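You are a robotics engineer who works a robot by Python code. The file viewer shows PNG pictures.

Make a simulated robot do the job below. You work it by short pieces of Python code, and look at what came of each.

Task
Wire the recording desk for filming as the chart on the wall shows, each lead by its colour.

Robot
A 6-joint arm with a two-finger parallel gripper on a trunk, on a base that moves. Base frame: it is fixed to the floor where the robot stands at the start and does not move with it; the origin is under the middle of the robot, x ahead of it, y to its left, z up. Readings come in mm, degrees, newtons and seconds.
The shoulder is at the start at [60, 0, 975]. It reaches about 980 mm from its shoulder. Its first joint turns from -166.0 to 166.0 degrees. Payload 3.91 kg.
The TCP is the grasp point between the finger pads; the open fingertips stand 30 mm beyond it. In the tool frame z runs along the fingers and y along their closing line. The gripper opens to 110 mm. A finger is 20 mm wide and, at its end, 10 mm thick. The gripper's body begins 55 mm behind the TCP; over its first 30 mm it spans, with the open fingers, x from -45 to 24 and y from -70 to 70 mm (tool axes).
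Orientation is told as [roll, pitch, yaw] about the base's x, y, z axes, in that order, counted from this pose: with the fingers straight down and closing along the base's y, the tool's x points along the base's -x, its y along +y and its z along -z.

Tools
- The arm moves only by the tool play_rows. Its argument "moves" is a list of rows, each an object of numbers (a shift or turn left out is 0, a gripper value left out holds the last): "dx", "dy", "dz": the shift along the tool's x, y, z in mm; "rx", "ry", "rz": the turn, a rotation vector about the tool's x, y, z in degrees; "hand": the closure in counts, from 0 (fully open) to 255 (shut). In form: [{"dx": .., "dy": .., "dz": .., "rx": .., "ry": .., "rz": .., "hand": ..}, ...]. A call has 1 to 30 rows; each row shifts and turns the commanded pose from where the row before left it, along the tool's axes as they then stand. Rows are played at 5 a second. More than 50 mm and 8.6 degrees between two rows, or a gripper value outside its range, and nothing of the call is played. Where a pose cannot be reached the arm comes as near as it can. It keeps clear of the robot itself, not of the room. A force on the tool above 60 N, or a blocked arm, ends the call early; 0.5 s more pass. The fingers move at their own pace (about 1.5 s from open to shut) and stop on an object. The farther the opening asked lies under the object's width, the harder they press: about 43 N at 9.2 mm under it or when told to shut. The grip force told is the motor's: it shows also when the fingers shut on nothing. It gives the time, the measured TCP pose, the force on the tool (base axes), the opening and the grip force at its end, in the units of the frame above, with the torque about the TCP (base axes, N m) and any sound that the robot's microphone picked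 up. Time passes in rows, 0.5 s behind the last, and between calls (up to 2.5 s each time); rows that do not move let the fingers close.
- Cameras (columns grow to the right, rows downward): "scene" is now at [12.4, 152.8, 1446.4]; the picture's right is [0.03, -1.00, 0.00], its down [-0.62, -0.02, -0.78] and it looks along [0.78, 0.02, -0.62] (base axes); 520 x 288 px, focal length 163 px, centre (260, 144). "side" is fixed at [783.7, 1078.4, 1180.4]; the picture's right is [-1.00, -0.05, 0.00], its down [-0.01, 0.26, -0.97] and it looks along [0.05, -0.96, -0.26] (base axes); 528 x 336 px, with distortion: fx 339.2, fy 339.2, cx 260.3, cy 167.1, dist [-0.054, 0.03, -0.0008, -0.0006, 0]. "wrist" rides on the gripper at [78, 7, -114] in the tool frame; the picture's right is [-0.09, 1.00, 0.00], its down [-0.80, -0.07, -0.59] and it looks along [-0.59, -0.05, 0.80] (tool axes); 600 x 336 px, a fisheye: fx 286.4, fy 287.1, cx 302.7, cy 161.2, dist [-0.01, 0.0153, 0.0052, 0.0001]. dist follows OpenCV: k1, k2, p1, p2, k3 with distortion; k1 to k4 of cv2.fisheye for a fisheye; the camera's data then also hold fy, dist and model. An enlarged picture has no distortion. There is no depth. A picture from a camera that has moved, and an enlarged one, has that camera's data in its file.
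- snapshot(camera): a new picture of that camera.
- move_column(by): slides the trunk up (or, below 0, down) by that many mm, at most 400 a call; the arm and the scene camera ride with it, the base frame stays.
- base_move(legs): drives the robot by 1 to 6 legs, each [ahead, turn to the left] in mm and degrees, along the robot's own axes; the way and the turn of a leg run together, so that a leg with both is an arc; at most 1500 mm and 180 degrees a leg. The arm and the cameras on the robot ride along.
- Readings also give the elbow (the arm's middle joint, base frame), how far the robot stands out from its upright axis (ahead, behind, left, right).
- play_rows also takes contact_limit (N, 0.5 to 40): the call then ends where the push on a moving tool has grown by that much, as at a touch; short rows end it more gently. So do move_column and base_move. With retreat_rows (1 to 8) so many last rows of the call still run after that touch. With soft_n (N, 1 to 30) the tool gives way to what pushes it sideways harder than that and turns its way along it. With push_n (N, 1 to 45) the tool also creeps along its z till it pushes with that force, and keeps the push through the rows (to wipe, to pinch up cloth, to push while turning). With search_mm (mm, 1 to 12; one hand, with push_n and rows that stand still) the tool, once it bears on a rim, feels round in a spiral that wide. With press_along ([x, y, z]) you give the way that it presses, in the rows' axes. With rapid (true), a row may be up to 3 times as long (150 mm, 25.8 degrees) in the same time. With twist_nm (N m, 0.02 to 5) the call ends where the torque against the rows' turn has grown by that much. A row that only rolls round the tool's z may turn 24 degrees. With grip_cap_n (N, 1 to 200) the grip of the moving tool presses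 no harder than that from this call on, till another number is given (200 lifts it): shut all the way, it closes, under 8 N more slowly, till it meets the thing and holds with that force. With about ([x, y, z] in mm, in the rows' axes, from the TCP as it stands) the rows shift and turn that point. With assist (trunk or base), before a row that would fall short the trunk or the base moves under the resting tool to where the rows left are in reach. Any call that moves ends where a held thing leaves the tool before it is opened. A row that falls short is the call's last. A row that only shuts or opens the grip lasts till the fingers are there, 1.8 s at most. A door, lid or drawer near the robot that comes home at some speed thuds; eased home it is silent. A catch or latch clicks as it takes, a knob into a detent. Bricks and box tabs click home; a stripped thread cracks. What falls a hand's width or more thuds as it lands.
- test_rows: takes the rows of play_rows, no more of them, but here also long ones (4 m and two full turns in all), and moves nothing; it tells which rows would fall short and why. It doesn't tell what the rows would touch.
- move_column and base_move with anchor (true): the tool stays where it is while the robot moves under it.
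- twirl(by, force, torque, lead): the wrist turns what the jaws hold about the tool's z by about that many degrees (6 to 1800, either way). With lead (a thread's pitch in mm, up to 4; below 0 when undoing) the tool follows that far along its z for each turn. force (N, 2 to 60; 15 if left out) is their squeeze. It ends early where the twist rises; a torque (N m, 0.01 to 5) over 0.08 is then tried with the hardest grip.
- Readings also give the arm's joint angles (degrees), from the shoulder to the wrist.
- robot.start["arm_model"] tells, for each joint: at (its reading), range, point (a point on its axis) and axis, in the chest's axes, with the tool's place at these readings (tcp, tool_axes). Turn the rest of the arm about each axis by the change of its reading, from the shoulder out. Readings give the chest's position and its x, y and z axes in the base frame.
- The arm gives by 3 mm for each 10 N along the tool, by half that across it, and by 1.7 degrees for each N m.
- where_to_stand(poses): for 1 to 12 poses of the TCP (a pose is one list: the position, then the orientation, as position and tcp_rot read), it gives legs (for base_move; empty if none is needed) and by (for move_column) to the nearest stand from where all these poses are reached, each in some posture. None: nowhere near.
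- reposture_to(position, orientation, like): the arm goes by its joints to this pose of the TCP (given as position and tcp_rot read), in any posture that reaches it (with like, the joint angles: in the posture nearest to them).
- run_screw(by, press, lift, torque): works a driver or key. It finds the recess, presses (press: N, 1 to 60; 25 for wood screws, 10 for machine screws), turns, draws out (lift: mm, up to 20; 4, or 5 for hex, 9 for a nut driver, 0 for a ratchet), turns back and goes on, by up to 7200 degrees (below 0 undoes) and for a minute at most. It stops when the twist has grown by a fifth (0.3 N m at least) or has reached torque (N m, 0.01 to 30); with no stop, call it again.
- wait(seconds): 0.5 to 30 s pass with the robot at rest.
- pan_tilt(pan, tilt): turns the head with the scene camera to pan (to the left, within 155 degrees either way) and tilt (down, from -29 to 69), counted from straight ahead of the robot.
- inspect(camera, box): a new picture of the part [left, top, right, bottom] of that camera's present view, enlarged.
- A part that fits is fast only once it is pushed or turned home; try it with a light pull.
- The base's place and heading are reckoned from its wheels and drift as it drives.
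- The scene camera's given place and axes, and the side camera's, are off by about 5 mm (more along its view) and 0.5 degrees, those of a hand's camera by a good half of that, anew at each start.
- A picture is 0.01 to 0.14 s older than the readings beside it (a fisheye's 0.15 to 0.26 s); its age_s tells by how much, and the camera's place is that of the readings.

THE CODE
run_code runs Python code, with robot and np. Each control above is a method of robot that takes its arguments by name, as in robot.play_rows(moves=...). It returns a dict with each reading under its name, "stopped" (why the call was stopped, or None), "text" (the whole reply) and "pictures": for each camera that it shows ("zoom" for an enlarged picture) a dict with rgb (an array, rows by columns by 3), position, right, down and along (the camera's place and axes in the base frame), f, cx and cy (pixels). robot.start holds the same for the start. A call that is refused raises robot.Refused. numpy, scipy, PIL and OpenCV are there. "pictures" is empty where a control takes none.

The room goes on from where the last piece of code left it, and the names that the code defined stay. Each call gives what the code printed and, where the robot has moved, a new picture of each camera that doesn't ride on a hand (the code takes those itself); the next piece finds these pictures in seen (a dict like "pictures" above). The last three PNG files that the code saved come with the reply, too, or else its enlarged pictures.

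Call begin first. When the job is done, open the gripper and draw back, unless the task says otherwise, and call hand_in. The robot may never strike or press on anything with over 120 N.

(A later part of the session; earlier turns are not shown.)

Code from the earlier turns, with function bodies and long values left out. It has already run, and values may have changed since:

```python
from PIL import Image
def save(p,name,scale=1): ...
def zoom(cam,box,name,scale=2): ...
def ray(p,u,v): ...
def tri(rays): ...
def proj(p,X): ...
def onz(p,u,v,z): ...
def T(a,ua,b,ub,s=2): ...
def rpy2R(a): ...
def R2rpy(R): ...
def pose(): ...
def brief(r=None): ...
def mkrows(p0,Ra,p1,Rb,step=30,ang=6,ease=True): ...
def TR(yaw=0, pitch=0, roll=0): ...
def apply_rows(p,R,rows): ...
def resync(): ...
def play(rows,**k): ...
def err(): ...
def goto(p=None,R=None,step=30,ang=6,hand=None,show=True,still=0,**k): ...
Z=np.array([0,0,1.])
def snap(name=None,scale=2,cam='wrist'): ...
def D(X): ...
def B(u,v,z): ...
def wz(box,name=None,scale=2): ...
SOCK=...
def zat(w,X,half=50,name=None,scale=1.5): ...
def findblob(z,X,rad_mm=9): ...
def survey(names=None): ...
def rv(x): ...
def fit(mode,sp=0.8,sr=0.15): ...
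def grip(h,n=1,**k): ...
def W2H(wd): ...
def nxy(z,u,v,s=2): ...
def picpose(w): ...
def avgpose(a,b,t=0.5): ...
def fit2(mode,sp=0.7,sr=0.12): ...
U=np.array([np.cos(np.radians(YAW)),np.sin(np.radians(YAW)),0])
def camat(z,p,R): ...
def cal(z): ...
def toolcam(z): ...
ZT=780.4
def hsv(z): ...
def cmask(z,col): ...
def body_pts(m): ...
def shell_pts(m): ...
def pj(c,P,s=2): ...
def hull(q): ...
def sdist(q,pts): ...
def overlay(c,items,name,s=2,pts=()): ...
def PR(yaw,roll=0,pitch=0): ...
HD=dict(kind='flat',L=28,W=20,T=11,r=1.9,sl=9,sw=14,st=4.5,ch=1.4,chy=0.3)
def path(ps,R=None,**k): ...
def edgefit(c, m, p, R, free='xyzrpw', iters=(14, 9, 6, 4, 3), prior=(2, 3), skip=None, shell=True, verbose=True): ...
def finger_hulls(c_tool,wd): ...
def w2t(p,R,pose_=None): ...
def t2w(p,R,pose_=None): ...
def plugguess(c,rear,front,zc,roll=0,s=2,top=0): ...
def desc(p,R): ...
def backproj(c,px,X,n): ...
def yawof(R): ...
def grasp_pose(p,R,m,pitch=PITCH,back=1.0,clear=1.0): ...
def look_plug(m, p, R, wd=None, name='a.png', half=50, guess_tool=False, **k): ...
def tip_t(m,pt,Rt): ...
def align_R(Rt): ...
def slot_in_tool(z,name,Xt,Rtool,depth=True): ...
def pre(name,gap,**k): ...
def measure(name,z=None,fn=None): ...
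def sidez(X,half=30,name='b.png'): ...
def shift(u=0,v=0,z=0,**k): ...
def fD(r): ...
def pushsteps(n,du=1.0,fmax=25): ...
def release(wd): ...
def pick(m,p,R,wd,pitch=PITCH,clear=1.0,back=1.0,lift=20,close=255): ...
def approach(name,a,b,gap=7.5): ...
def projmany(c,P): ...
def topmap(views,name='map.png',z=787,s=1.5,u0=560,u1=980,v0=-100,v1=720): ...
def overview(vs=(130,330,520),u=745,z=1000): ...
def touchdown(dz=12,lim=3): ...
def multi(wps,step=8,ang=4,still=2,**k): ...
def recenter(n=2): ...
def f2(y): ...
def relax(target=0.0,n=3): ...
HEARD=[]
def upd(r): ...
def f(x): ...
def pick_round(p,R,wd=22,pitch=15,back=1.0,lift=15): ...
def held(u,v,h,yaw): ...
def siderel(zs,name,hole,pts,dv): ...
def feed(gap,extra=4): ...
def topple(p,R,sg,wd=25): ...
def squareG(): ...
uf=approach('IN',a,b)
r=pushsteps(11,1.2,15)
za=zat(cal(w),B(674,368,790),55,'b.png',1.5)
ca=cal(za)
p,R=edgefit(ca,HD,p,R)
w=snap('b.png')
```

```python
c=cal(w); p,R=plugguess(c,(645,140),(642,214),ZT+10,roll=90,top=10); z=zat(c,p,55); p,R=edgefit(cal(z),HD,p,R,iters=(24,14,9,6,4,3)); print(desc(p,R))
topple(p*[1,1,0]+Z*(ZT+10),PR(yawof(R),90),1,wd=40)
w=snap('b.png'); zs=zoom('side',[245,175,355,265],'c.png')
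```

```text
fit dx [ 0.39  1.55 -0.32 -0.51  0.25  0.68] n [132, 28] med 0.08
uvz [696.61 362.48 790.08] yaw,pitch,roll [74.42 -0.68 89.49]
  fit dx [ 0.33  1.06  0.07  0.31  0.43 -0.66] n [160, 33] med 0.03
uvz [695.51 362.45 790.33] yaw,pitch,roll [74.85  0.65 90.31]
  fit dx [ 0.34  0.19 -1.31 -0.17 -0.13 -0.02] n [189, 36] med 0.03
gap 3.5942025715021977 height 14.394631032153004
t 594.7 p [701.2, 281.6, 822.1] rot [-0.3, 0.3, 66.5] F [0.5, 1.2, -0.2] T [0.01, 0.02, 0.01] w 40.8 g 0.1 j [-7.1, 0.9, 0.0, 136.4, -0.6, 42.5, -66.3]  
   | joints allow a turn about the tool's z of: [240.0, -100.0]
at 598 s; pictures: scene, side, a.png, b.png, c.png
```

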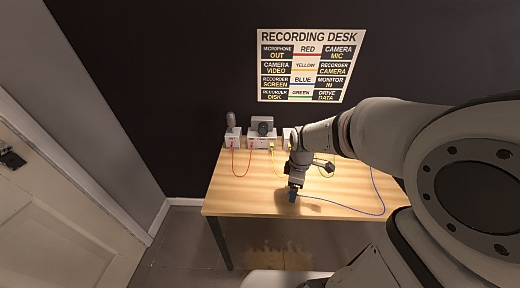

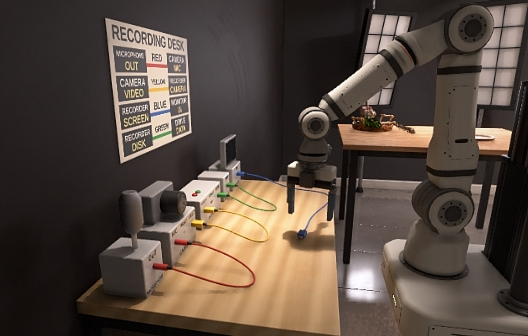

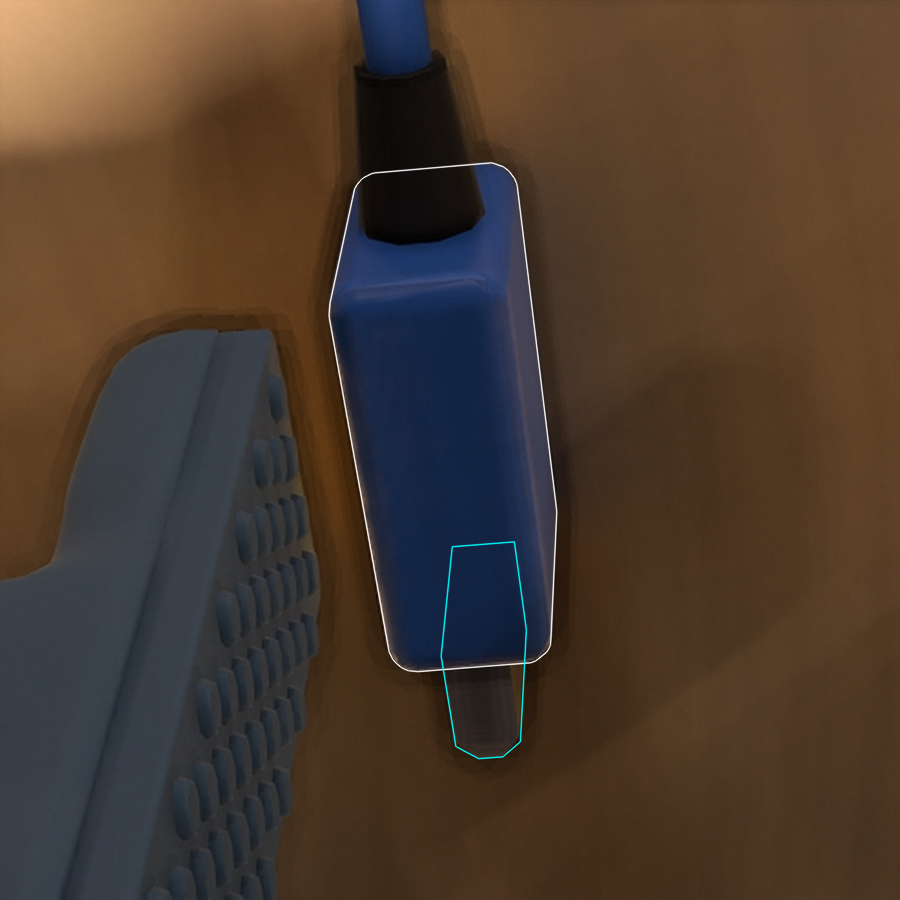

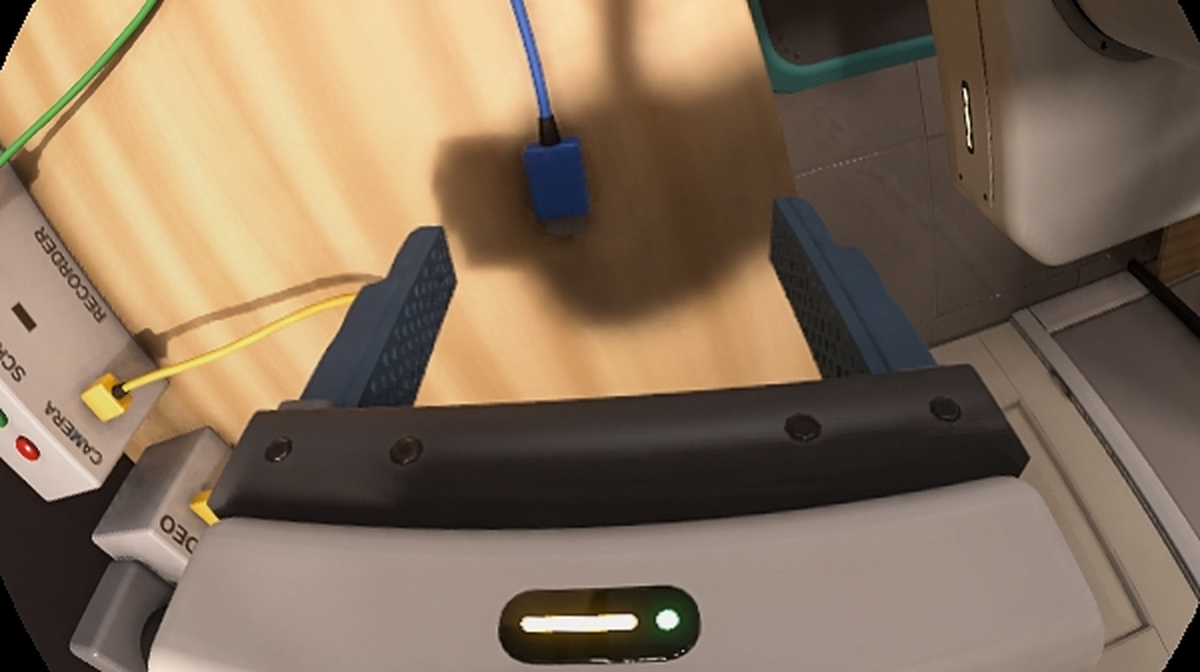

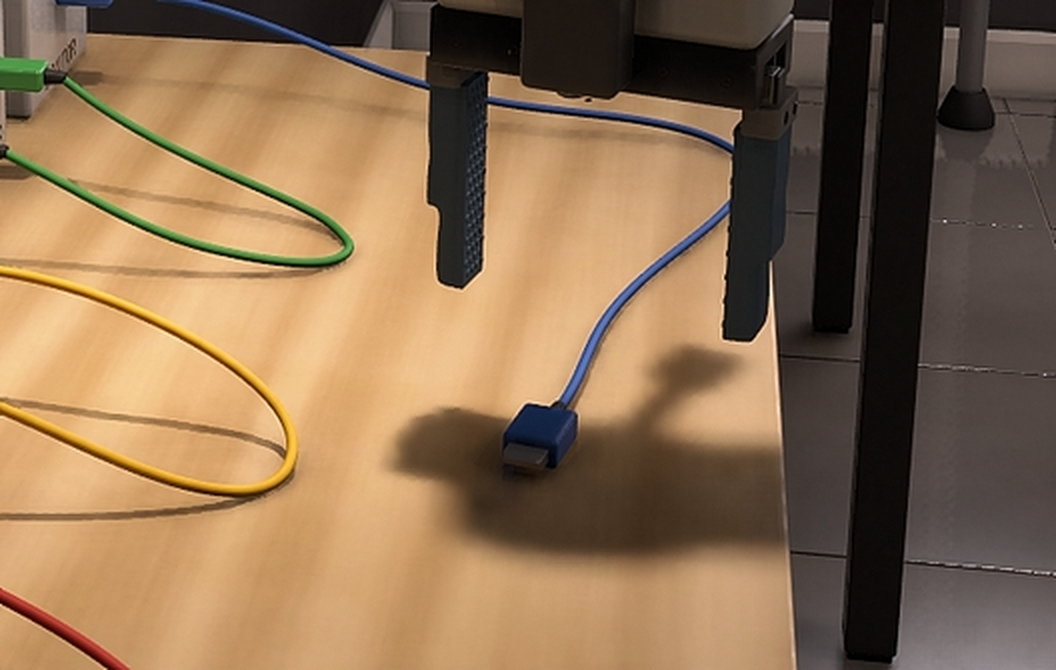

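```python
c=cal(w); p,R=plugguess(c,(553,147),(563,217),ZT+5.5,top=5.5); print(desc(p,R))
gp,gR=grasp_pose(p,R,HD); goto(gp+Z*35,gR,hand=W2H(30),still=3)
pt,Rt,z=look_plug(HD,p,R,name=None,iters=(30,20,14,9,6,4,3),prior=(4,6)); b2=t2w(pt,Rt); print(desc(*b2))
pick(HD,b2[0],PR(yawof(b2[1])),30,clear=0.9); squareG()
r=multi([held(720,345,65,50),held(790,320,75,20),held(850,300,55,3)],step=8,ang=4,still=0)
pre('SCREEN',35,step=8,ang=3,show=False); pre('SCREEN',12,step=5,still=4)
a,b=measure('SCREEN',fn='b.png')
zs=zoom('side',[190,150,350,290],'c.png')
```

```text
uvz [676.61 366.08 785.9 ] yaw,pitch,roll [74.4  0.   0. ]
t 599.0 p [715.1, 260.3, 847.8] rot [-0.4, -19.8, 66.7] F [-0.1, 0.0, 0.1] T [-0.01, 0.0, -0.01] w 30.6 g 0.0 j [8.4, -0.8, 0.0, 135.9, 28.0, 45.3, -102.2]  
   | mean force: [0.1, -0.37, 0.08]
   | joints allow a turn about the tool's z of: [270.0, -70.0]
   err [ 0.43 -2.79 -0.02] [-0.33 -0.27 -0.23]
  fit dx [-3.19  2.43  1.86  0.85 -0.29  2.79] n [177, 40] med 0.46
uvz [675.24 370.23 785.24] yaw,pitch,roll [77.19 -0.31  0.84]
  fit dx [ 0.32 -0.95 -2.02  0.06  0.48 -0.18] n [198, 43] med 0.47
uvz [675.95 369.06 787.03] yaw,pitch,roll [77.    0.48  0.06]
t 603.7 p [715.8, 264.0, 813.9] rot [-0.4, -19.7, 69.4] F [0.4, -0.1, 0.5] T [0.02, 0.03, 0.01] w 18.8 g 43.2 j [7.8, 3.6, 0.0, 137.9, 31.1, 40.4, -108.8]  
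   | mean force: [-0.24, 0.21, -0.07]
   | joints allow a turn about the tool's z of: [280.0, -60.0]
  fit dx [ 0.27  0.08  0.5   0.58 -0.04  0.27] n [87, 43] med 0.04
[-1.08  0.08 29.53] uvz [675.86 369.   806.47] yaw,pitch,roll [77.27  0.44  0.64]
t 614.3 p [927.0, 175.5, 858.5] rot [-0.2, -20.0, -7.3] F [0.1, 0.5, -1.0] T [0.01, -0.01, 0.02] w 18.8 g 42.8 j [4.4, 19.4, 0.0, 107.1, 2.4, 33.6, -6.0]  
   | mean force: [0.03, -0.25, 0.14]
   | joints allow a turn about the tool's z of: [170.0, -160.0]
   err [ 0.75 -0.8   0.29] [-0.21 -0.13  0.23]
SCREEN slot minus tip (u,v,z): by pose [11.67  0.82  0.17]  by size [11.98  0.81 -0.03] size 15.15 5.7
at 614 s; pictures: scene, side, a.png, b.png, c.png
```

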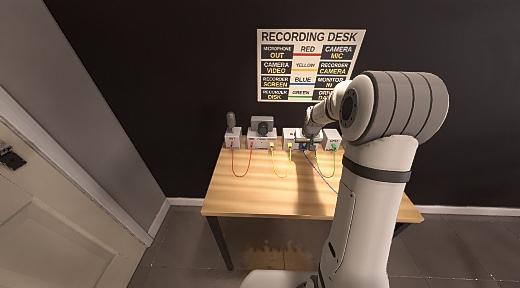

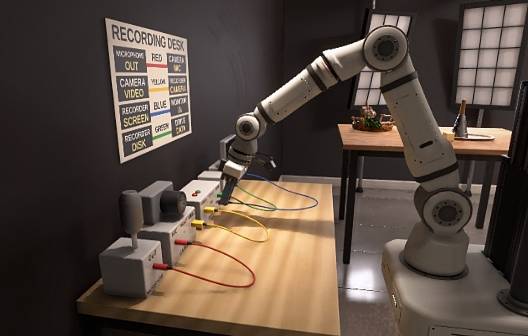

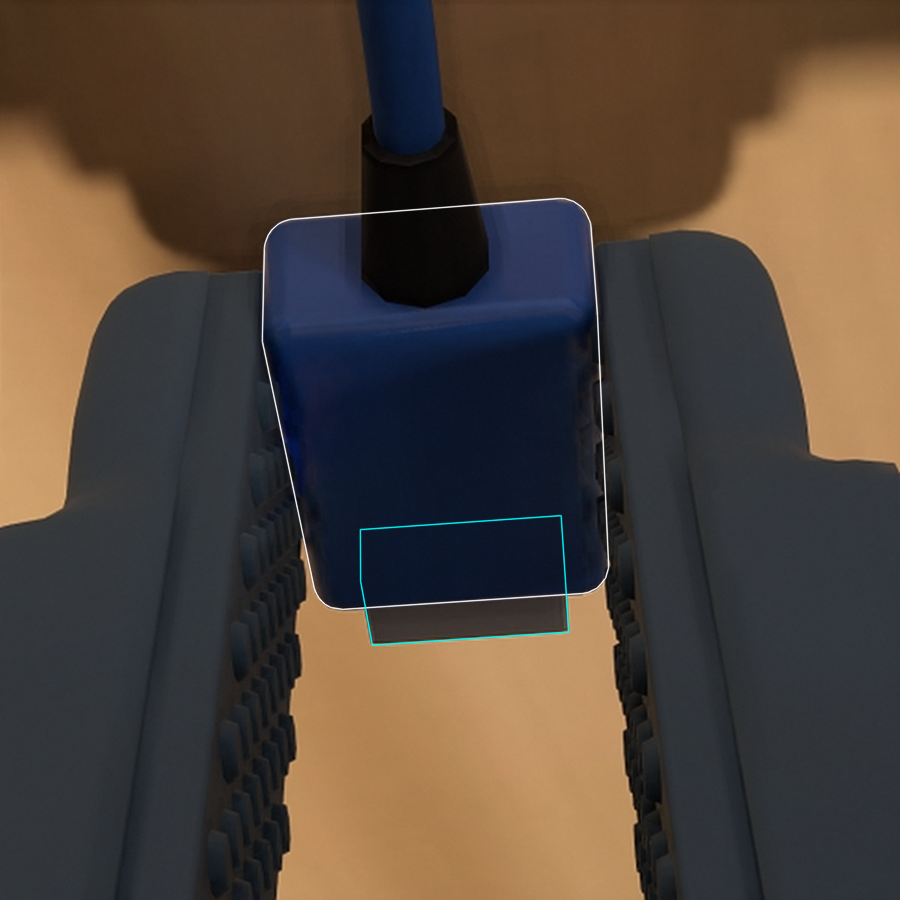

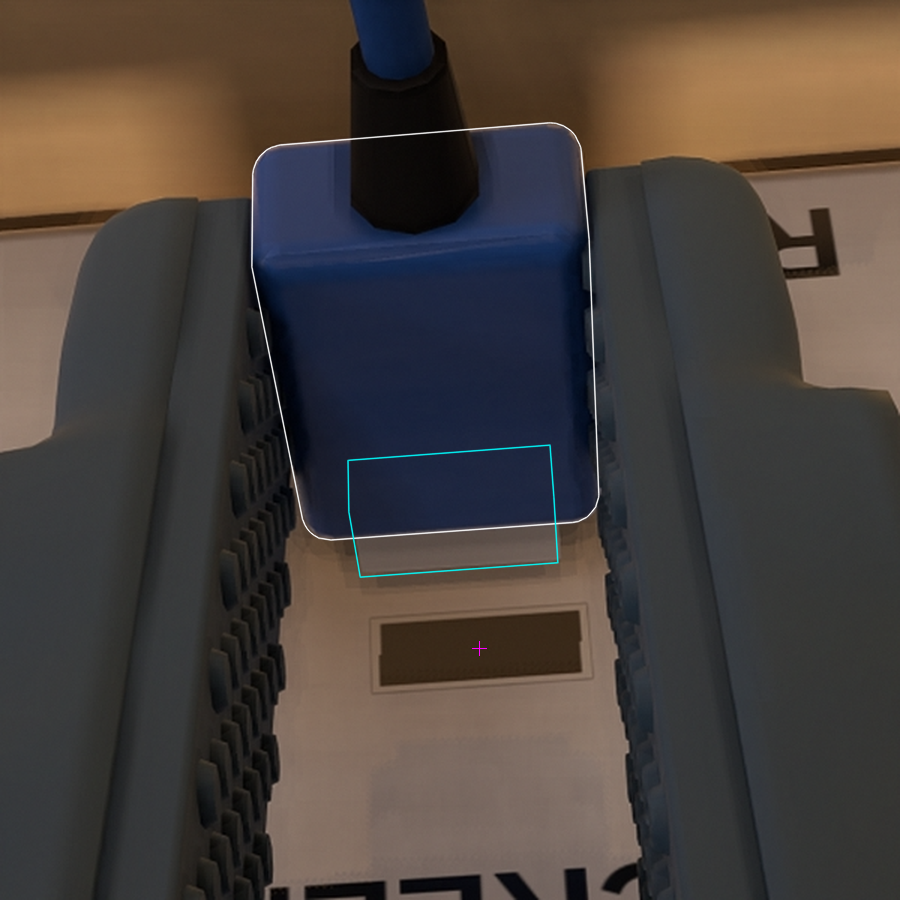

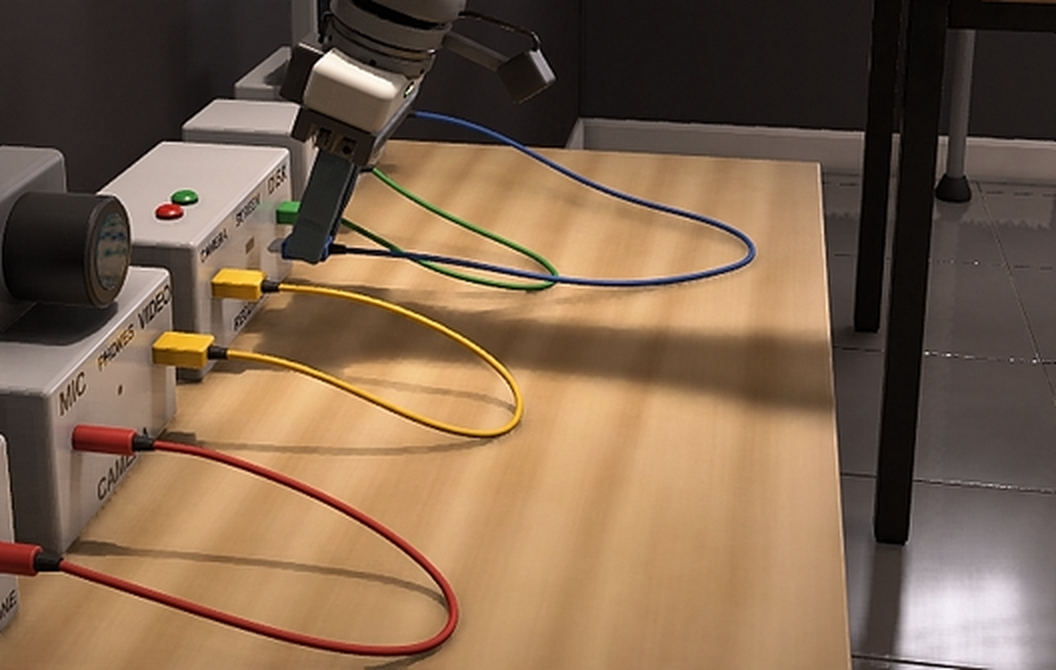

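```python
uf=approach('SCREEN',a-[0,0,0.2],b-[0,0,0.2])
r=pushsteps(4,1.5,12); print('depth',D(r['position'])[0]-uf)
zs=sidez(SOCK['SCREEN']-U*20,24)
```

```text
SCREEN slot minus tip (u,v,z): by pose [7.25 0.76 0.74]  by size [7.6  0.75 0.49] size 15.14 5.7
stopped None depth in 3.9999999999990505
0 cmd u 912.0 meas [911.31 297.14 857.8 ] F [-4.98  0.17 -0.99] T [ 0.01  0.16 -0.02] [] 
1 cmd u 913.5 meas [912.29 297.37 857.7 ] F [-6.37  0.23 -1.77] T [0.01 0.24 0.03] [] 
2 cmd u 915.0 meas [913.4  297.31 857.2 ] F [-9.15 -2.   -2.13] T [-0.07  0.28 -0.04] [] 
3 cmd u 916.5 meas [913.92 297.18 857.3 ] F [-10.34  -0.39  -1.83] T [-0.03  0.36  0.01] [] 
depth 7.3830333115257645
at 623 s; pictures: scene, side, a.png, b.png
```

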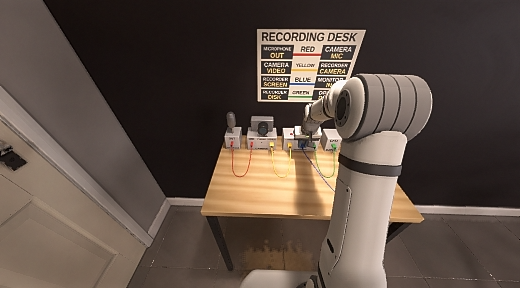

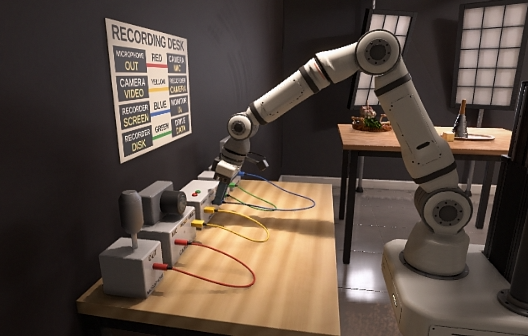

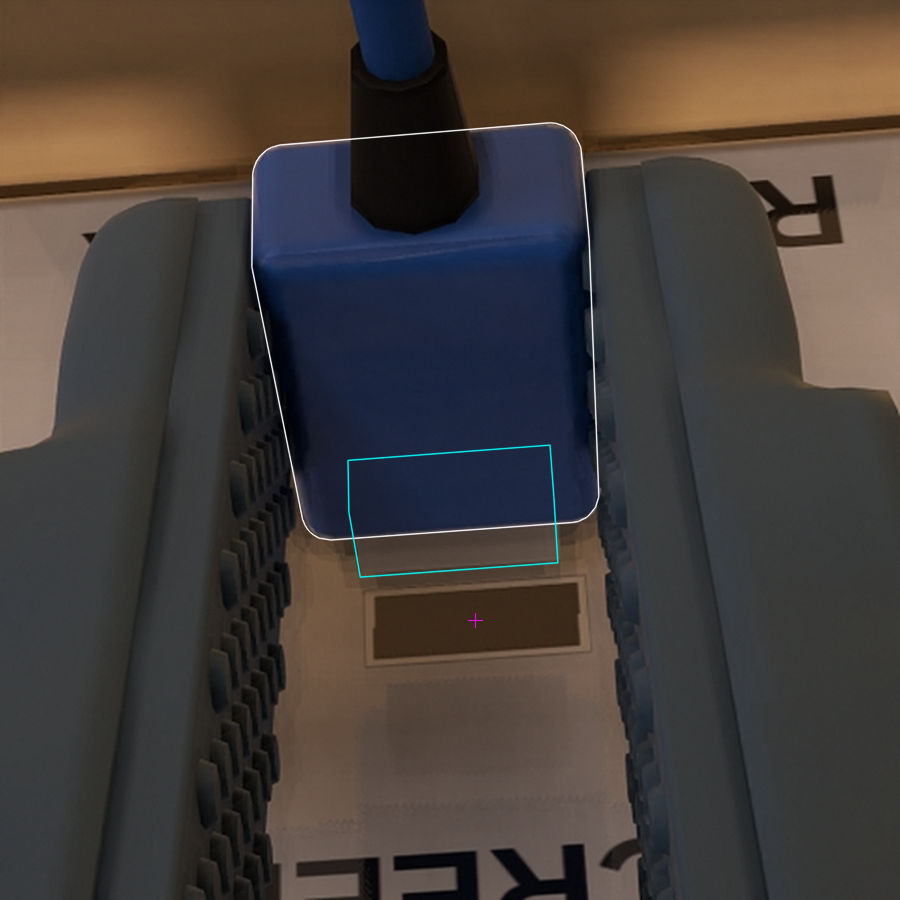

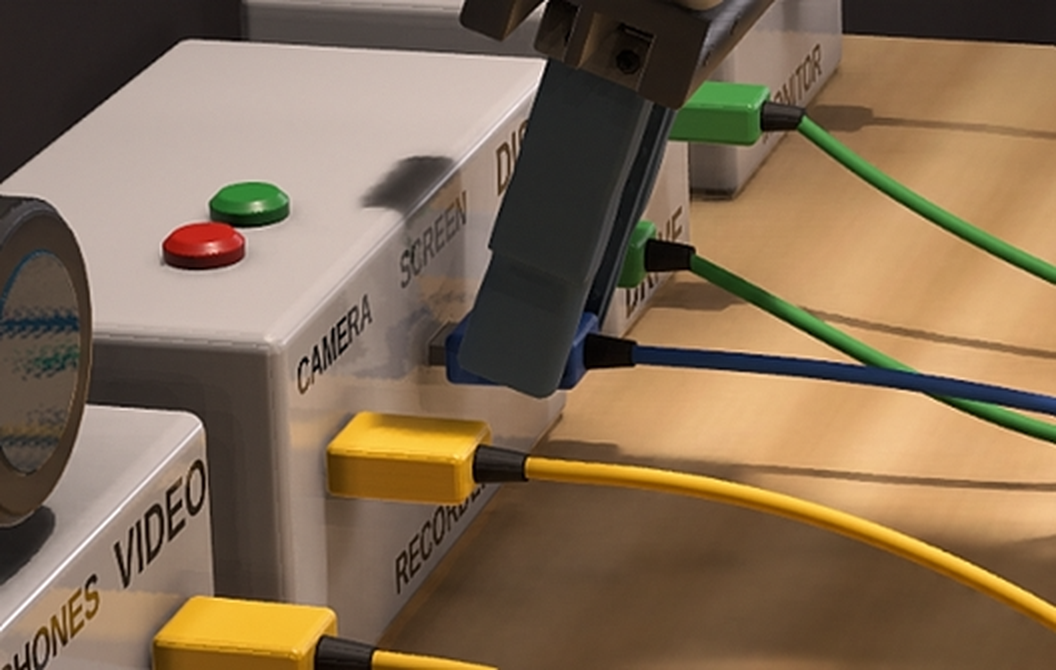

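```python
shift(0,0,-0.3,show=False)
r=pushsteps(10,1.2,15); print('depth',D(r['position'])[0]-uf)
zs=sidez(SOCK['SCREEN']-U*20,24)
```

```text
>> 623.9 heard: snap
0 cmd u 917.7 meas [915.58 297.61 857.  ] F [-7.85 -0.04 -2.19] T [0.01 0.29 0.  ] ['heard: snap'] 
1 cmd u 918.9 meas [916.09 297.57 857.  ] F [-7.71 -0.15 -2.06] T [ 0.02  0.23 -0.01] [] 
2 cmd u 920.1 meas [918.26 297.96 858.  ] F [-8.61 -0.21 -2.12] T [-0.03  0.29  0.01] [] 
3 cmd u 921.3 meas [918.46 297.99 858.1 ] F [-12.95  -0.03  -1.19] T [ 0.03  0.39 -0.09] [] 
4 cmd u 922.5 meas [918.56 298.   858.2 ] F [-15.55  -0.45  -1.67] T [ 0.03  0.42 -0.02] [] 
depth 12.0152950726565
at 628 s; pictures: scene, side, b.png
```

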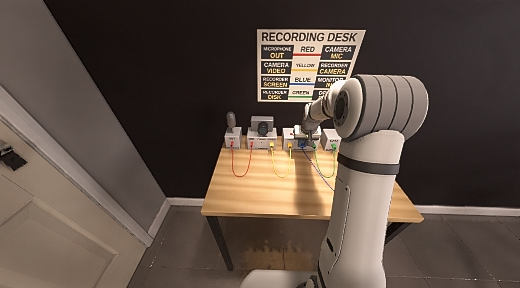

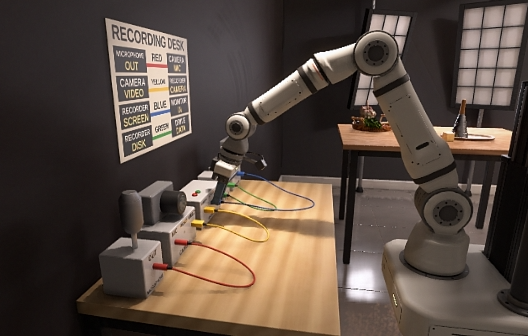

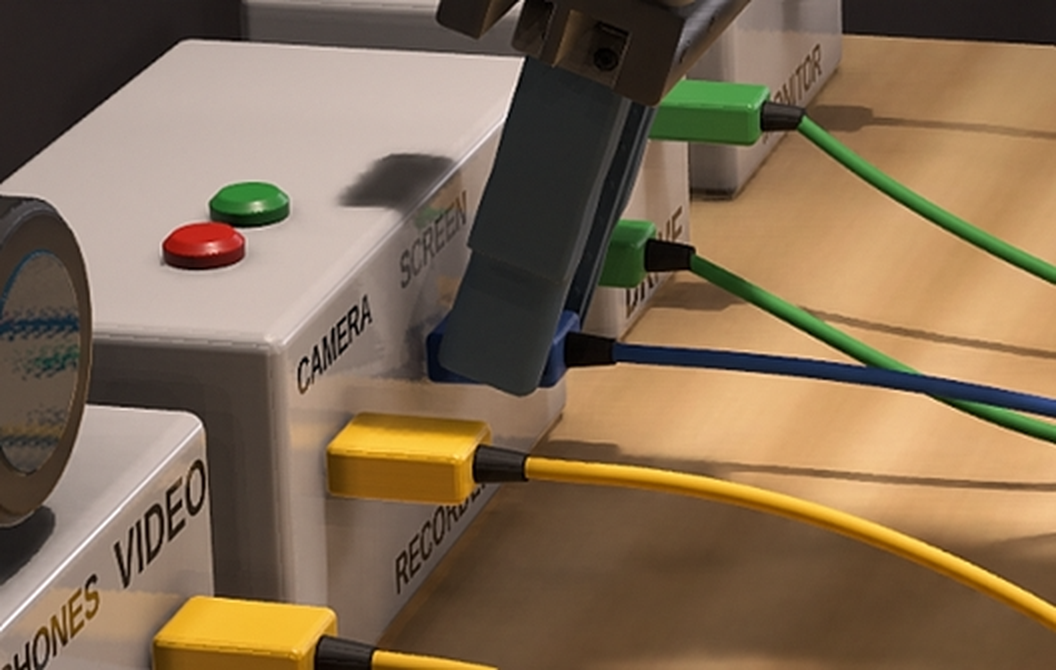

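```python
relax(0); relax(2.5); relax(-1)
release(30)
goto(B(870,297,950),TR(0,10),hand=0,show=False)
tiles={}
for v,ns in((620,['OUT','MIC']),(420,['VIDEO','CAMERA']),(265,['SCREEN','DISK']),(137,['DATA']),(5,['IN'])):
    goto(B(885,v,965),TR(0,0),still=4,show=False)
    w=snap()
    for n in ns: tiles[n]=np.array(Image.fromarray(zat(cal(w),SOCK[n]-U*10,36)['rgb'][::-1,::-1]).resize((400,400),Image.LANCZOS))
order=['OUT','MIC','VIDEO','CAMERA','SCREEN','DISK','DATA','IN']
Image.fromarray(np.vstack([np.hstack([tiles[n] for n in order[:4]]),np.hstack([tiles[n] for n in order[4:]])])).save('a.png')
goto(B(740,120,1030),TR(0,0),show=False); r=goto(B(640,60,1080),TR(0,0),still=3)
zs=zoom('side',[85,130,345,320],'b.png')
```

```text
relax [-3.65  0.3  -2.82] [918.26 297.96 857.8 ]
  relax [-1.49  0.1  -2.79] [918.16 297.95 857.7 ]
  relax [ 1.79 -2.2  -4.31] [918.15 298.05 857.7 ]
  relax [-1.44 -0.18 -4.81] [918.16 297.95 857.8 ]
open 30.7 [-0.49 -0.12 -0.32]
t 650.4 p [641.8, -24.0, 1079.1] rot [-0.2, -0.3, -7.8] F [0.5, 0.1, 0.5] T [0.01, -0.01, -0.02] w 109.8 g 0.0 j [42.2, -0.7, 0.0, 95.3, 0.0, 85.1, -41.7]  
   | mean force: [-0.16, 0.08, 0.18]
   | joints allow a turn about the tool's z of: [210.0, -130.0]
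   err [-0.51  1.17 -0.9 ] [-0.24 -0.27 -0.2 ]
at 650 s; pictures: scene, side, a.png, b.png
```

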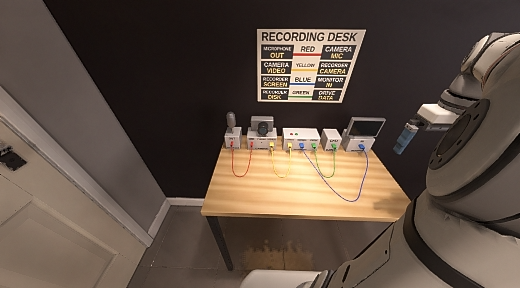

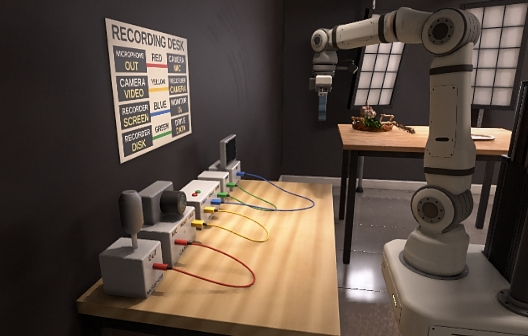

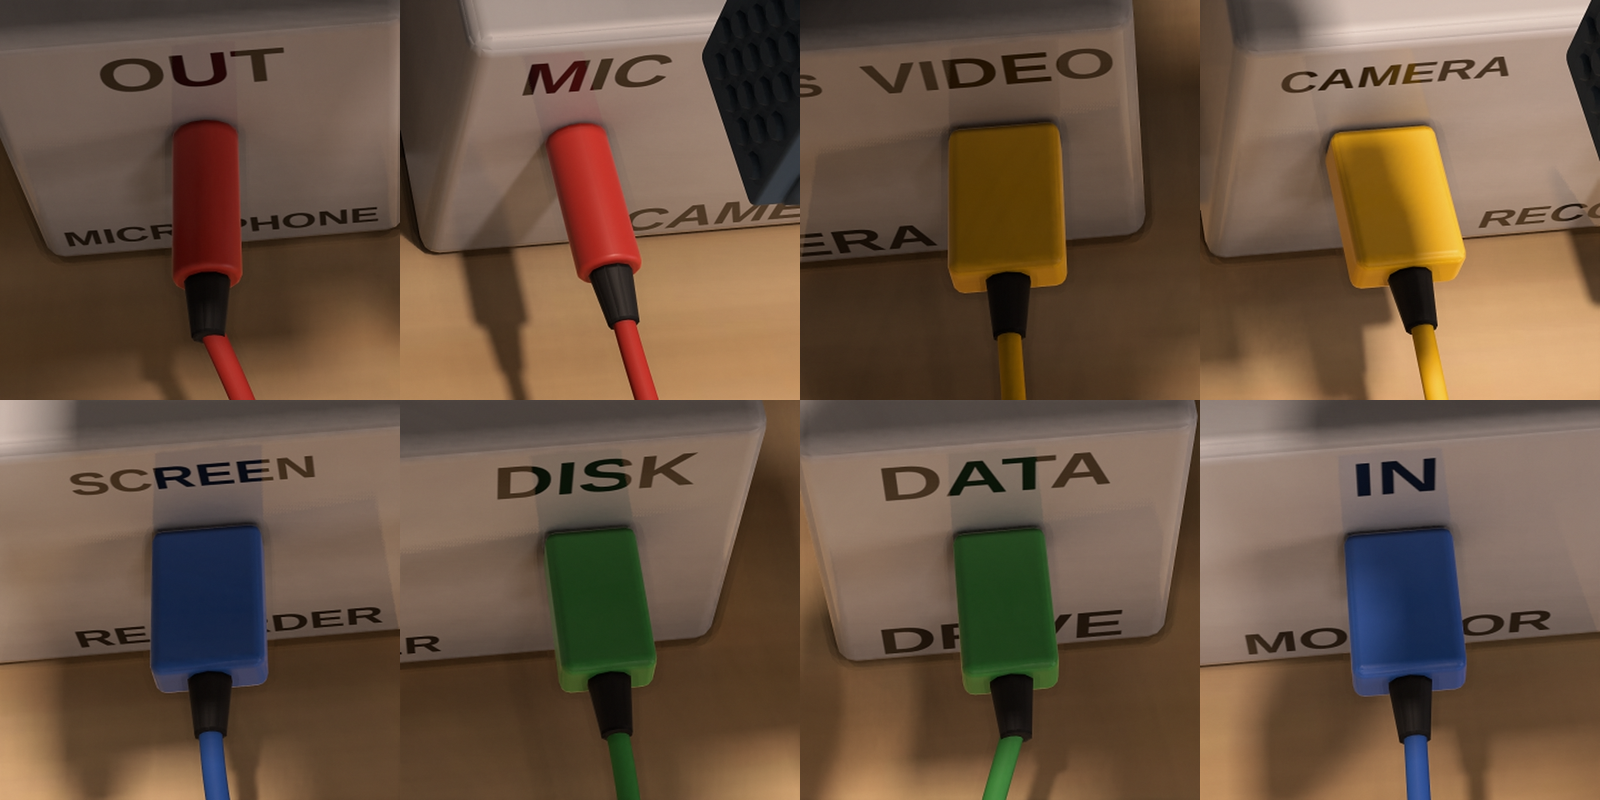

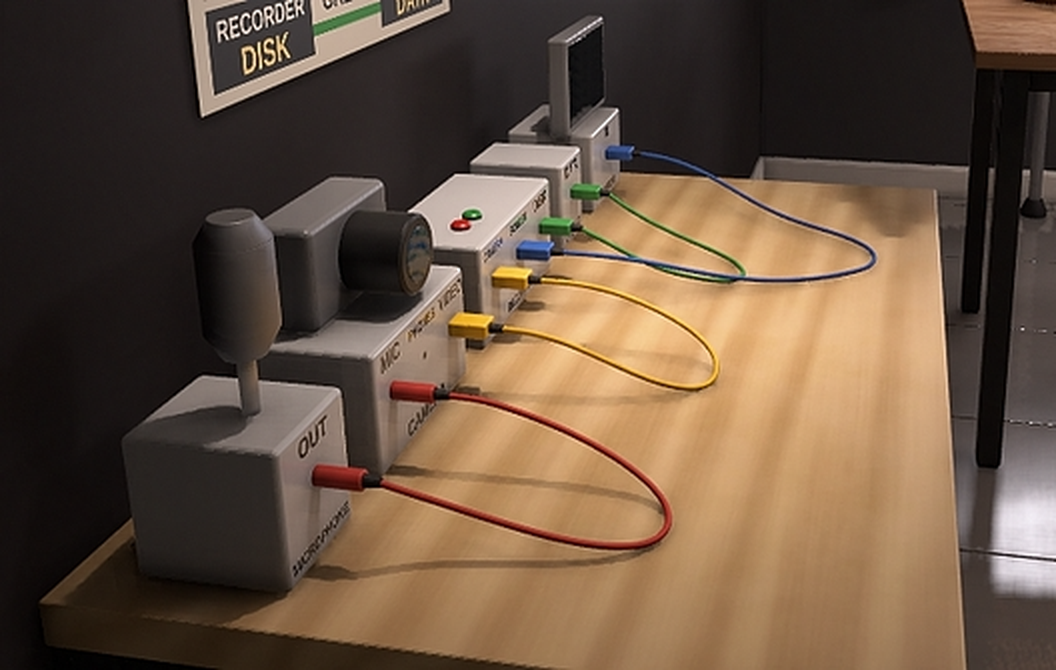

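```python
brief(upd(robot.wait(seconds=4))); print(HEARD)
zc=zoom('scene',[250,22,375,108],'a.png'); zc=zoom('scene',[212,108,395,210],'b.png')
```

```text
t 654.4 p [643.3, -24.0, 1079.1] rot [-0.2, -0.3, -7.8] F [0.8, 0.0, 1.0] T [-0.01, -0.01, -0.03] w 109.8 g 0.2 j [42.1, -0.7, 0.0, 95.1, 0.0, 85.2, -41.6]  
   | mean force: [-0.03, -0.05, -0.05]
[(303.8, 'heard: snap'), (457.8, 'heard: snap'), (503.4, 'heard: snap'), (562.9, 'heard: snap'), (623.9, 'heard: snap')]
at 654 s; pictures: scene, side, a.png, b.png
```

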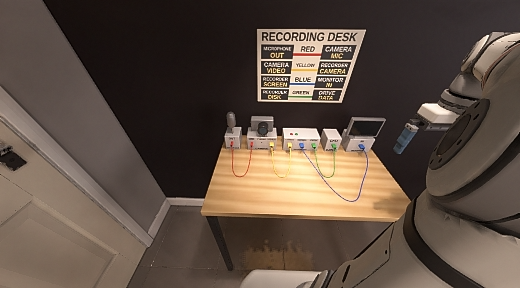

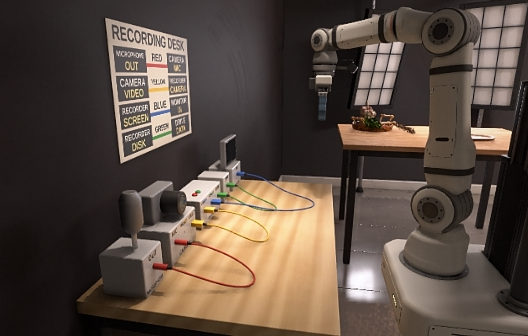

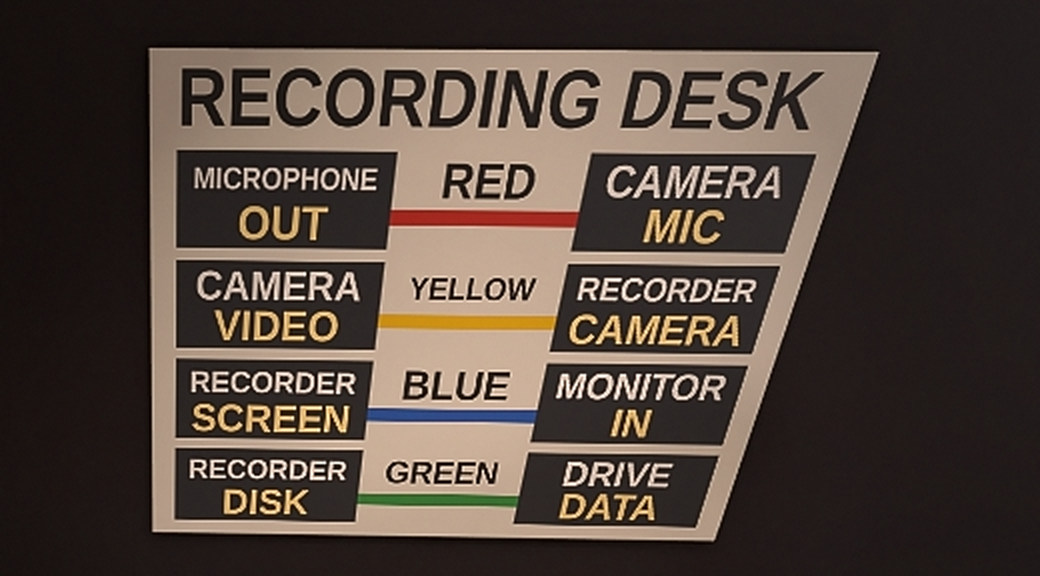

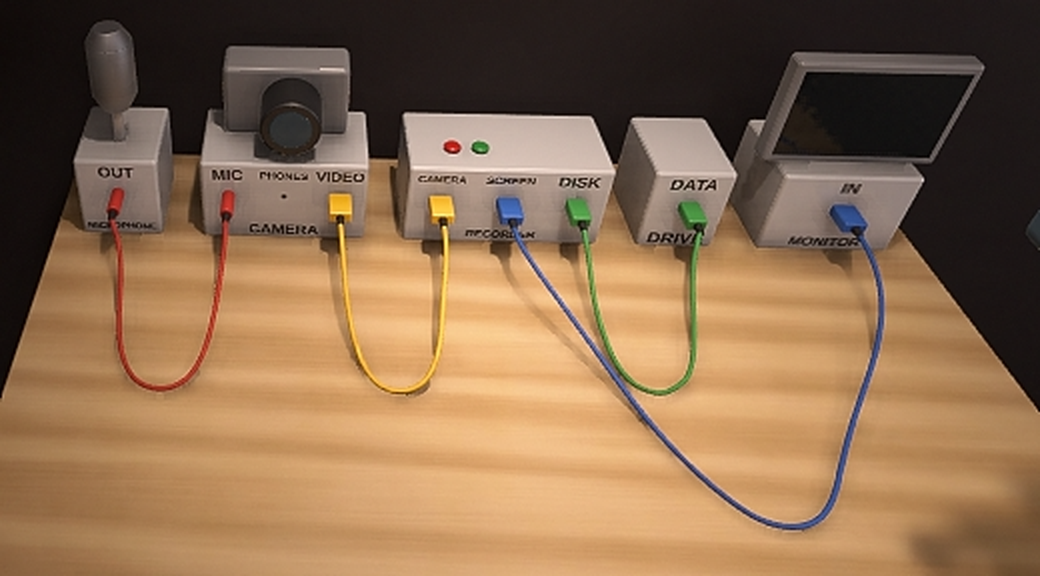

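Request:
hand_in()

```text
Handed in.
```

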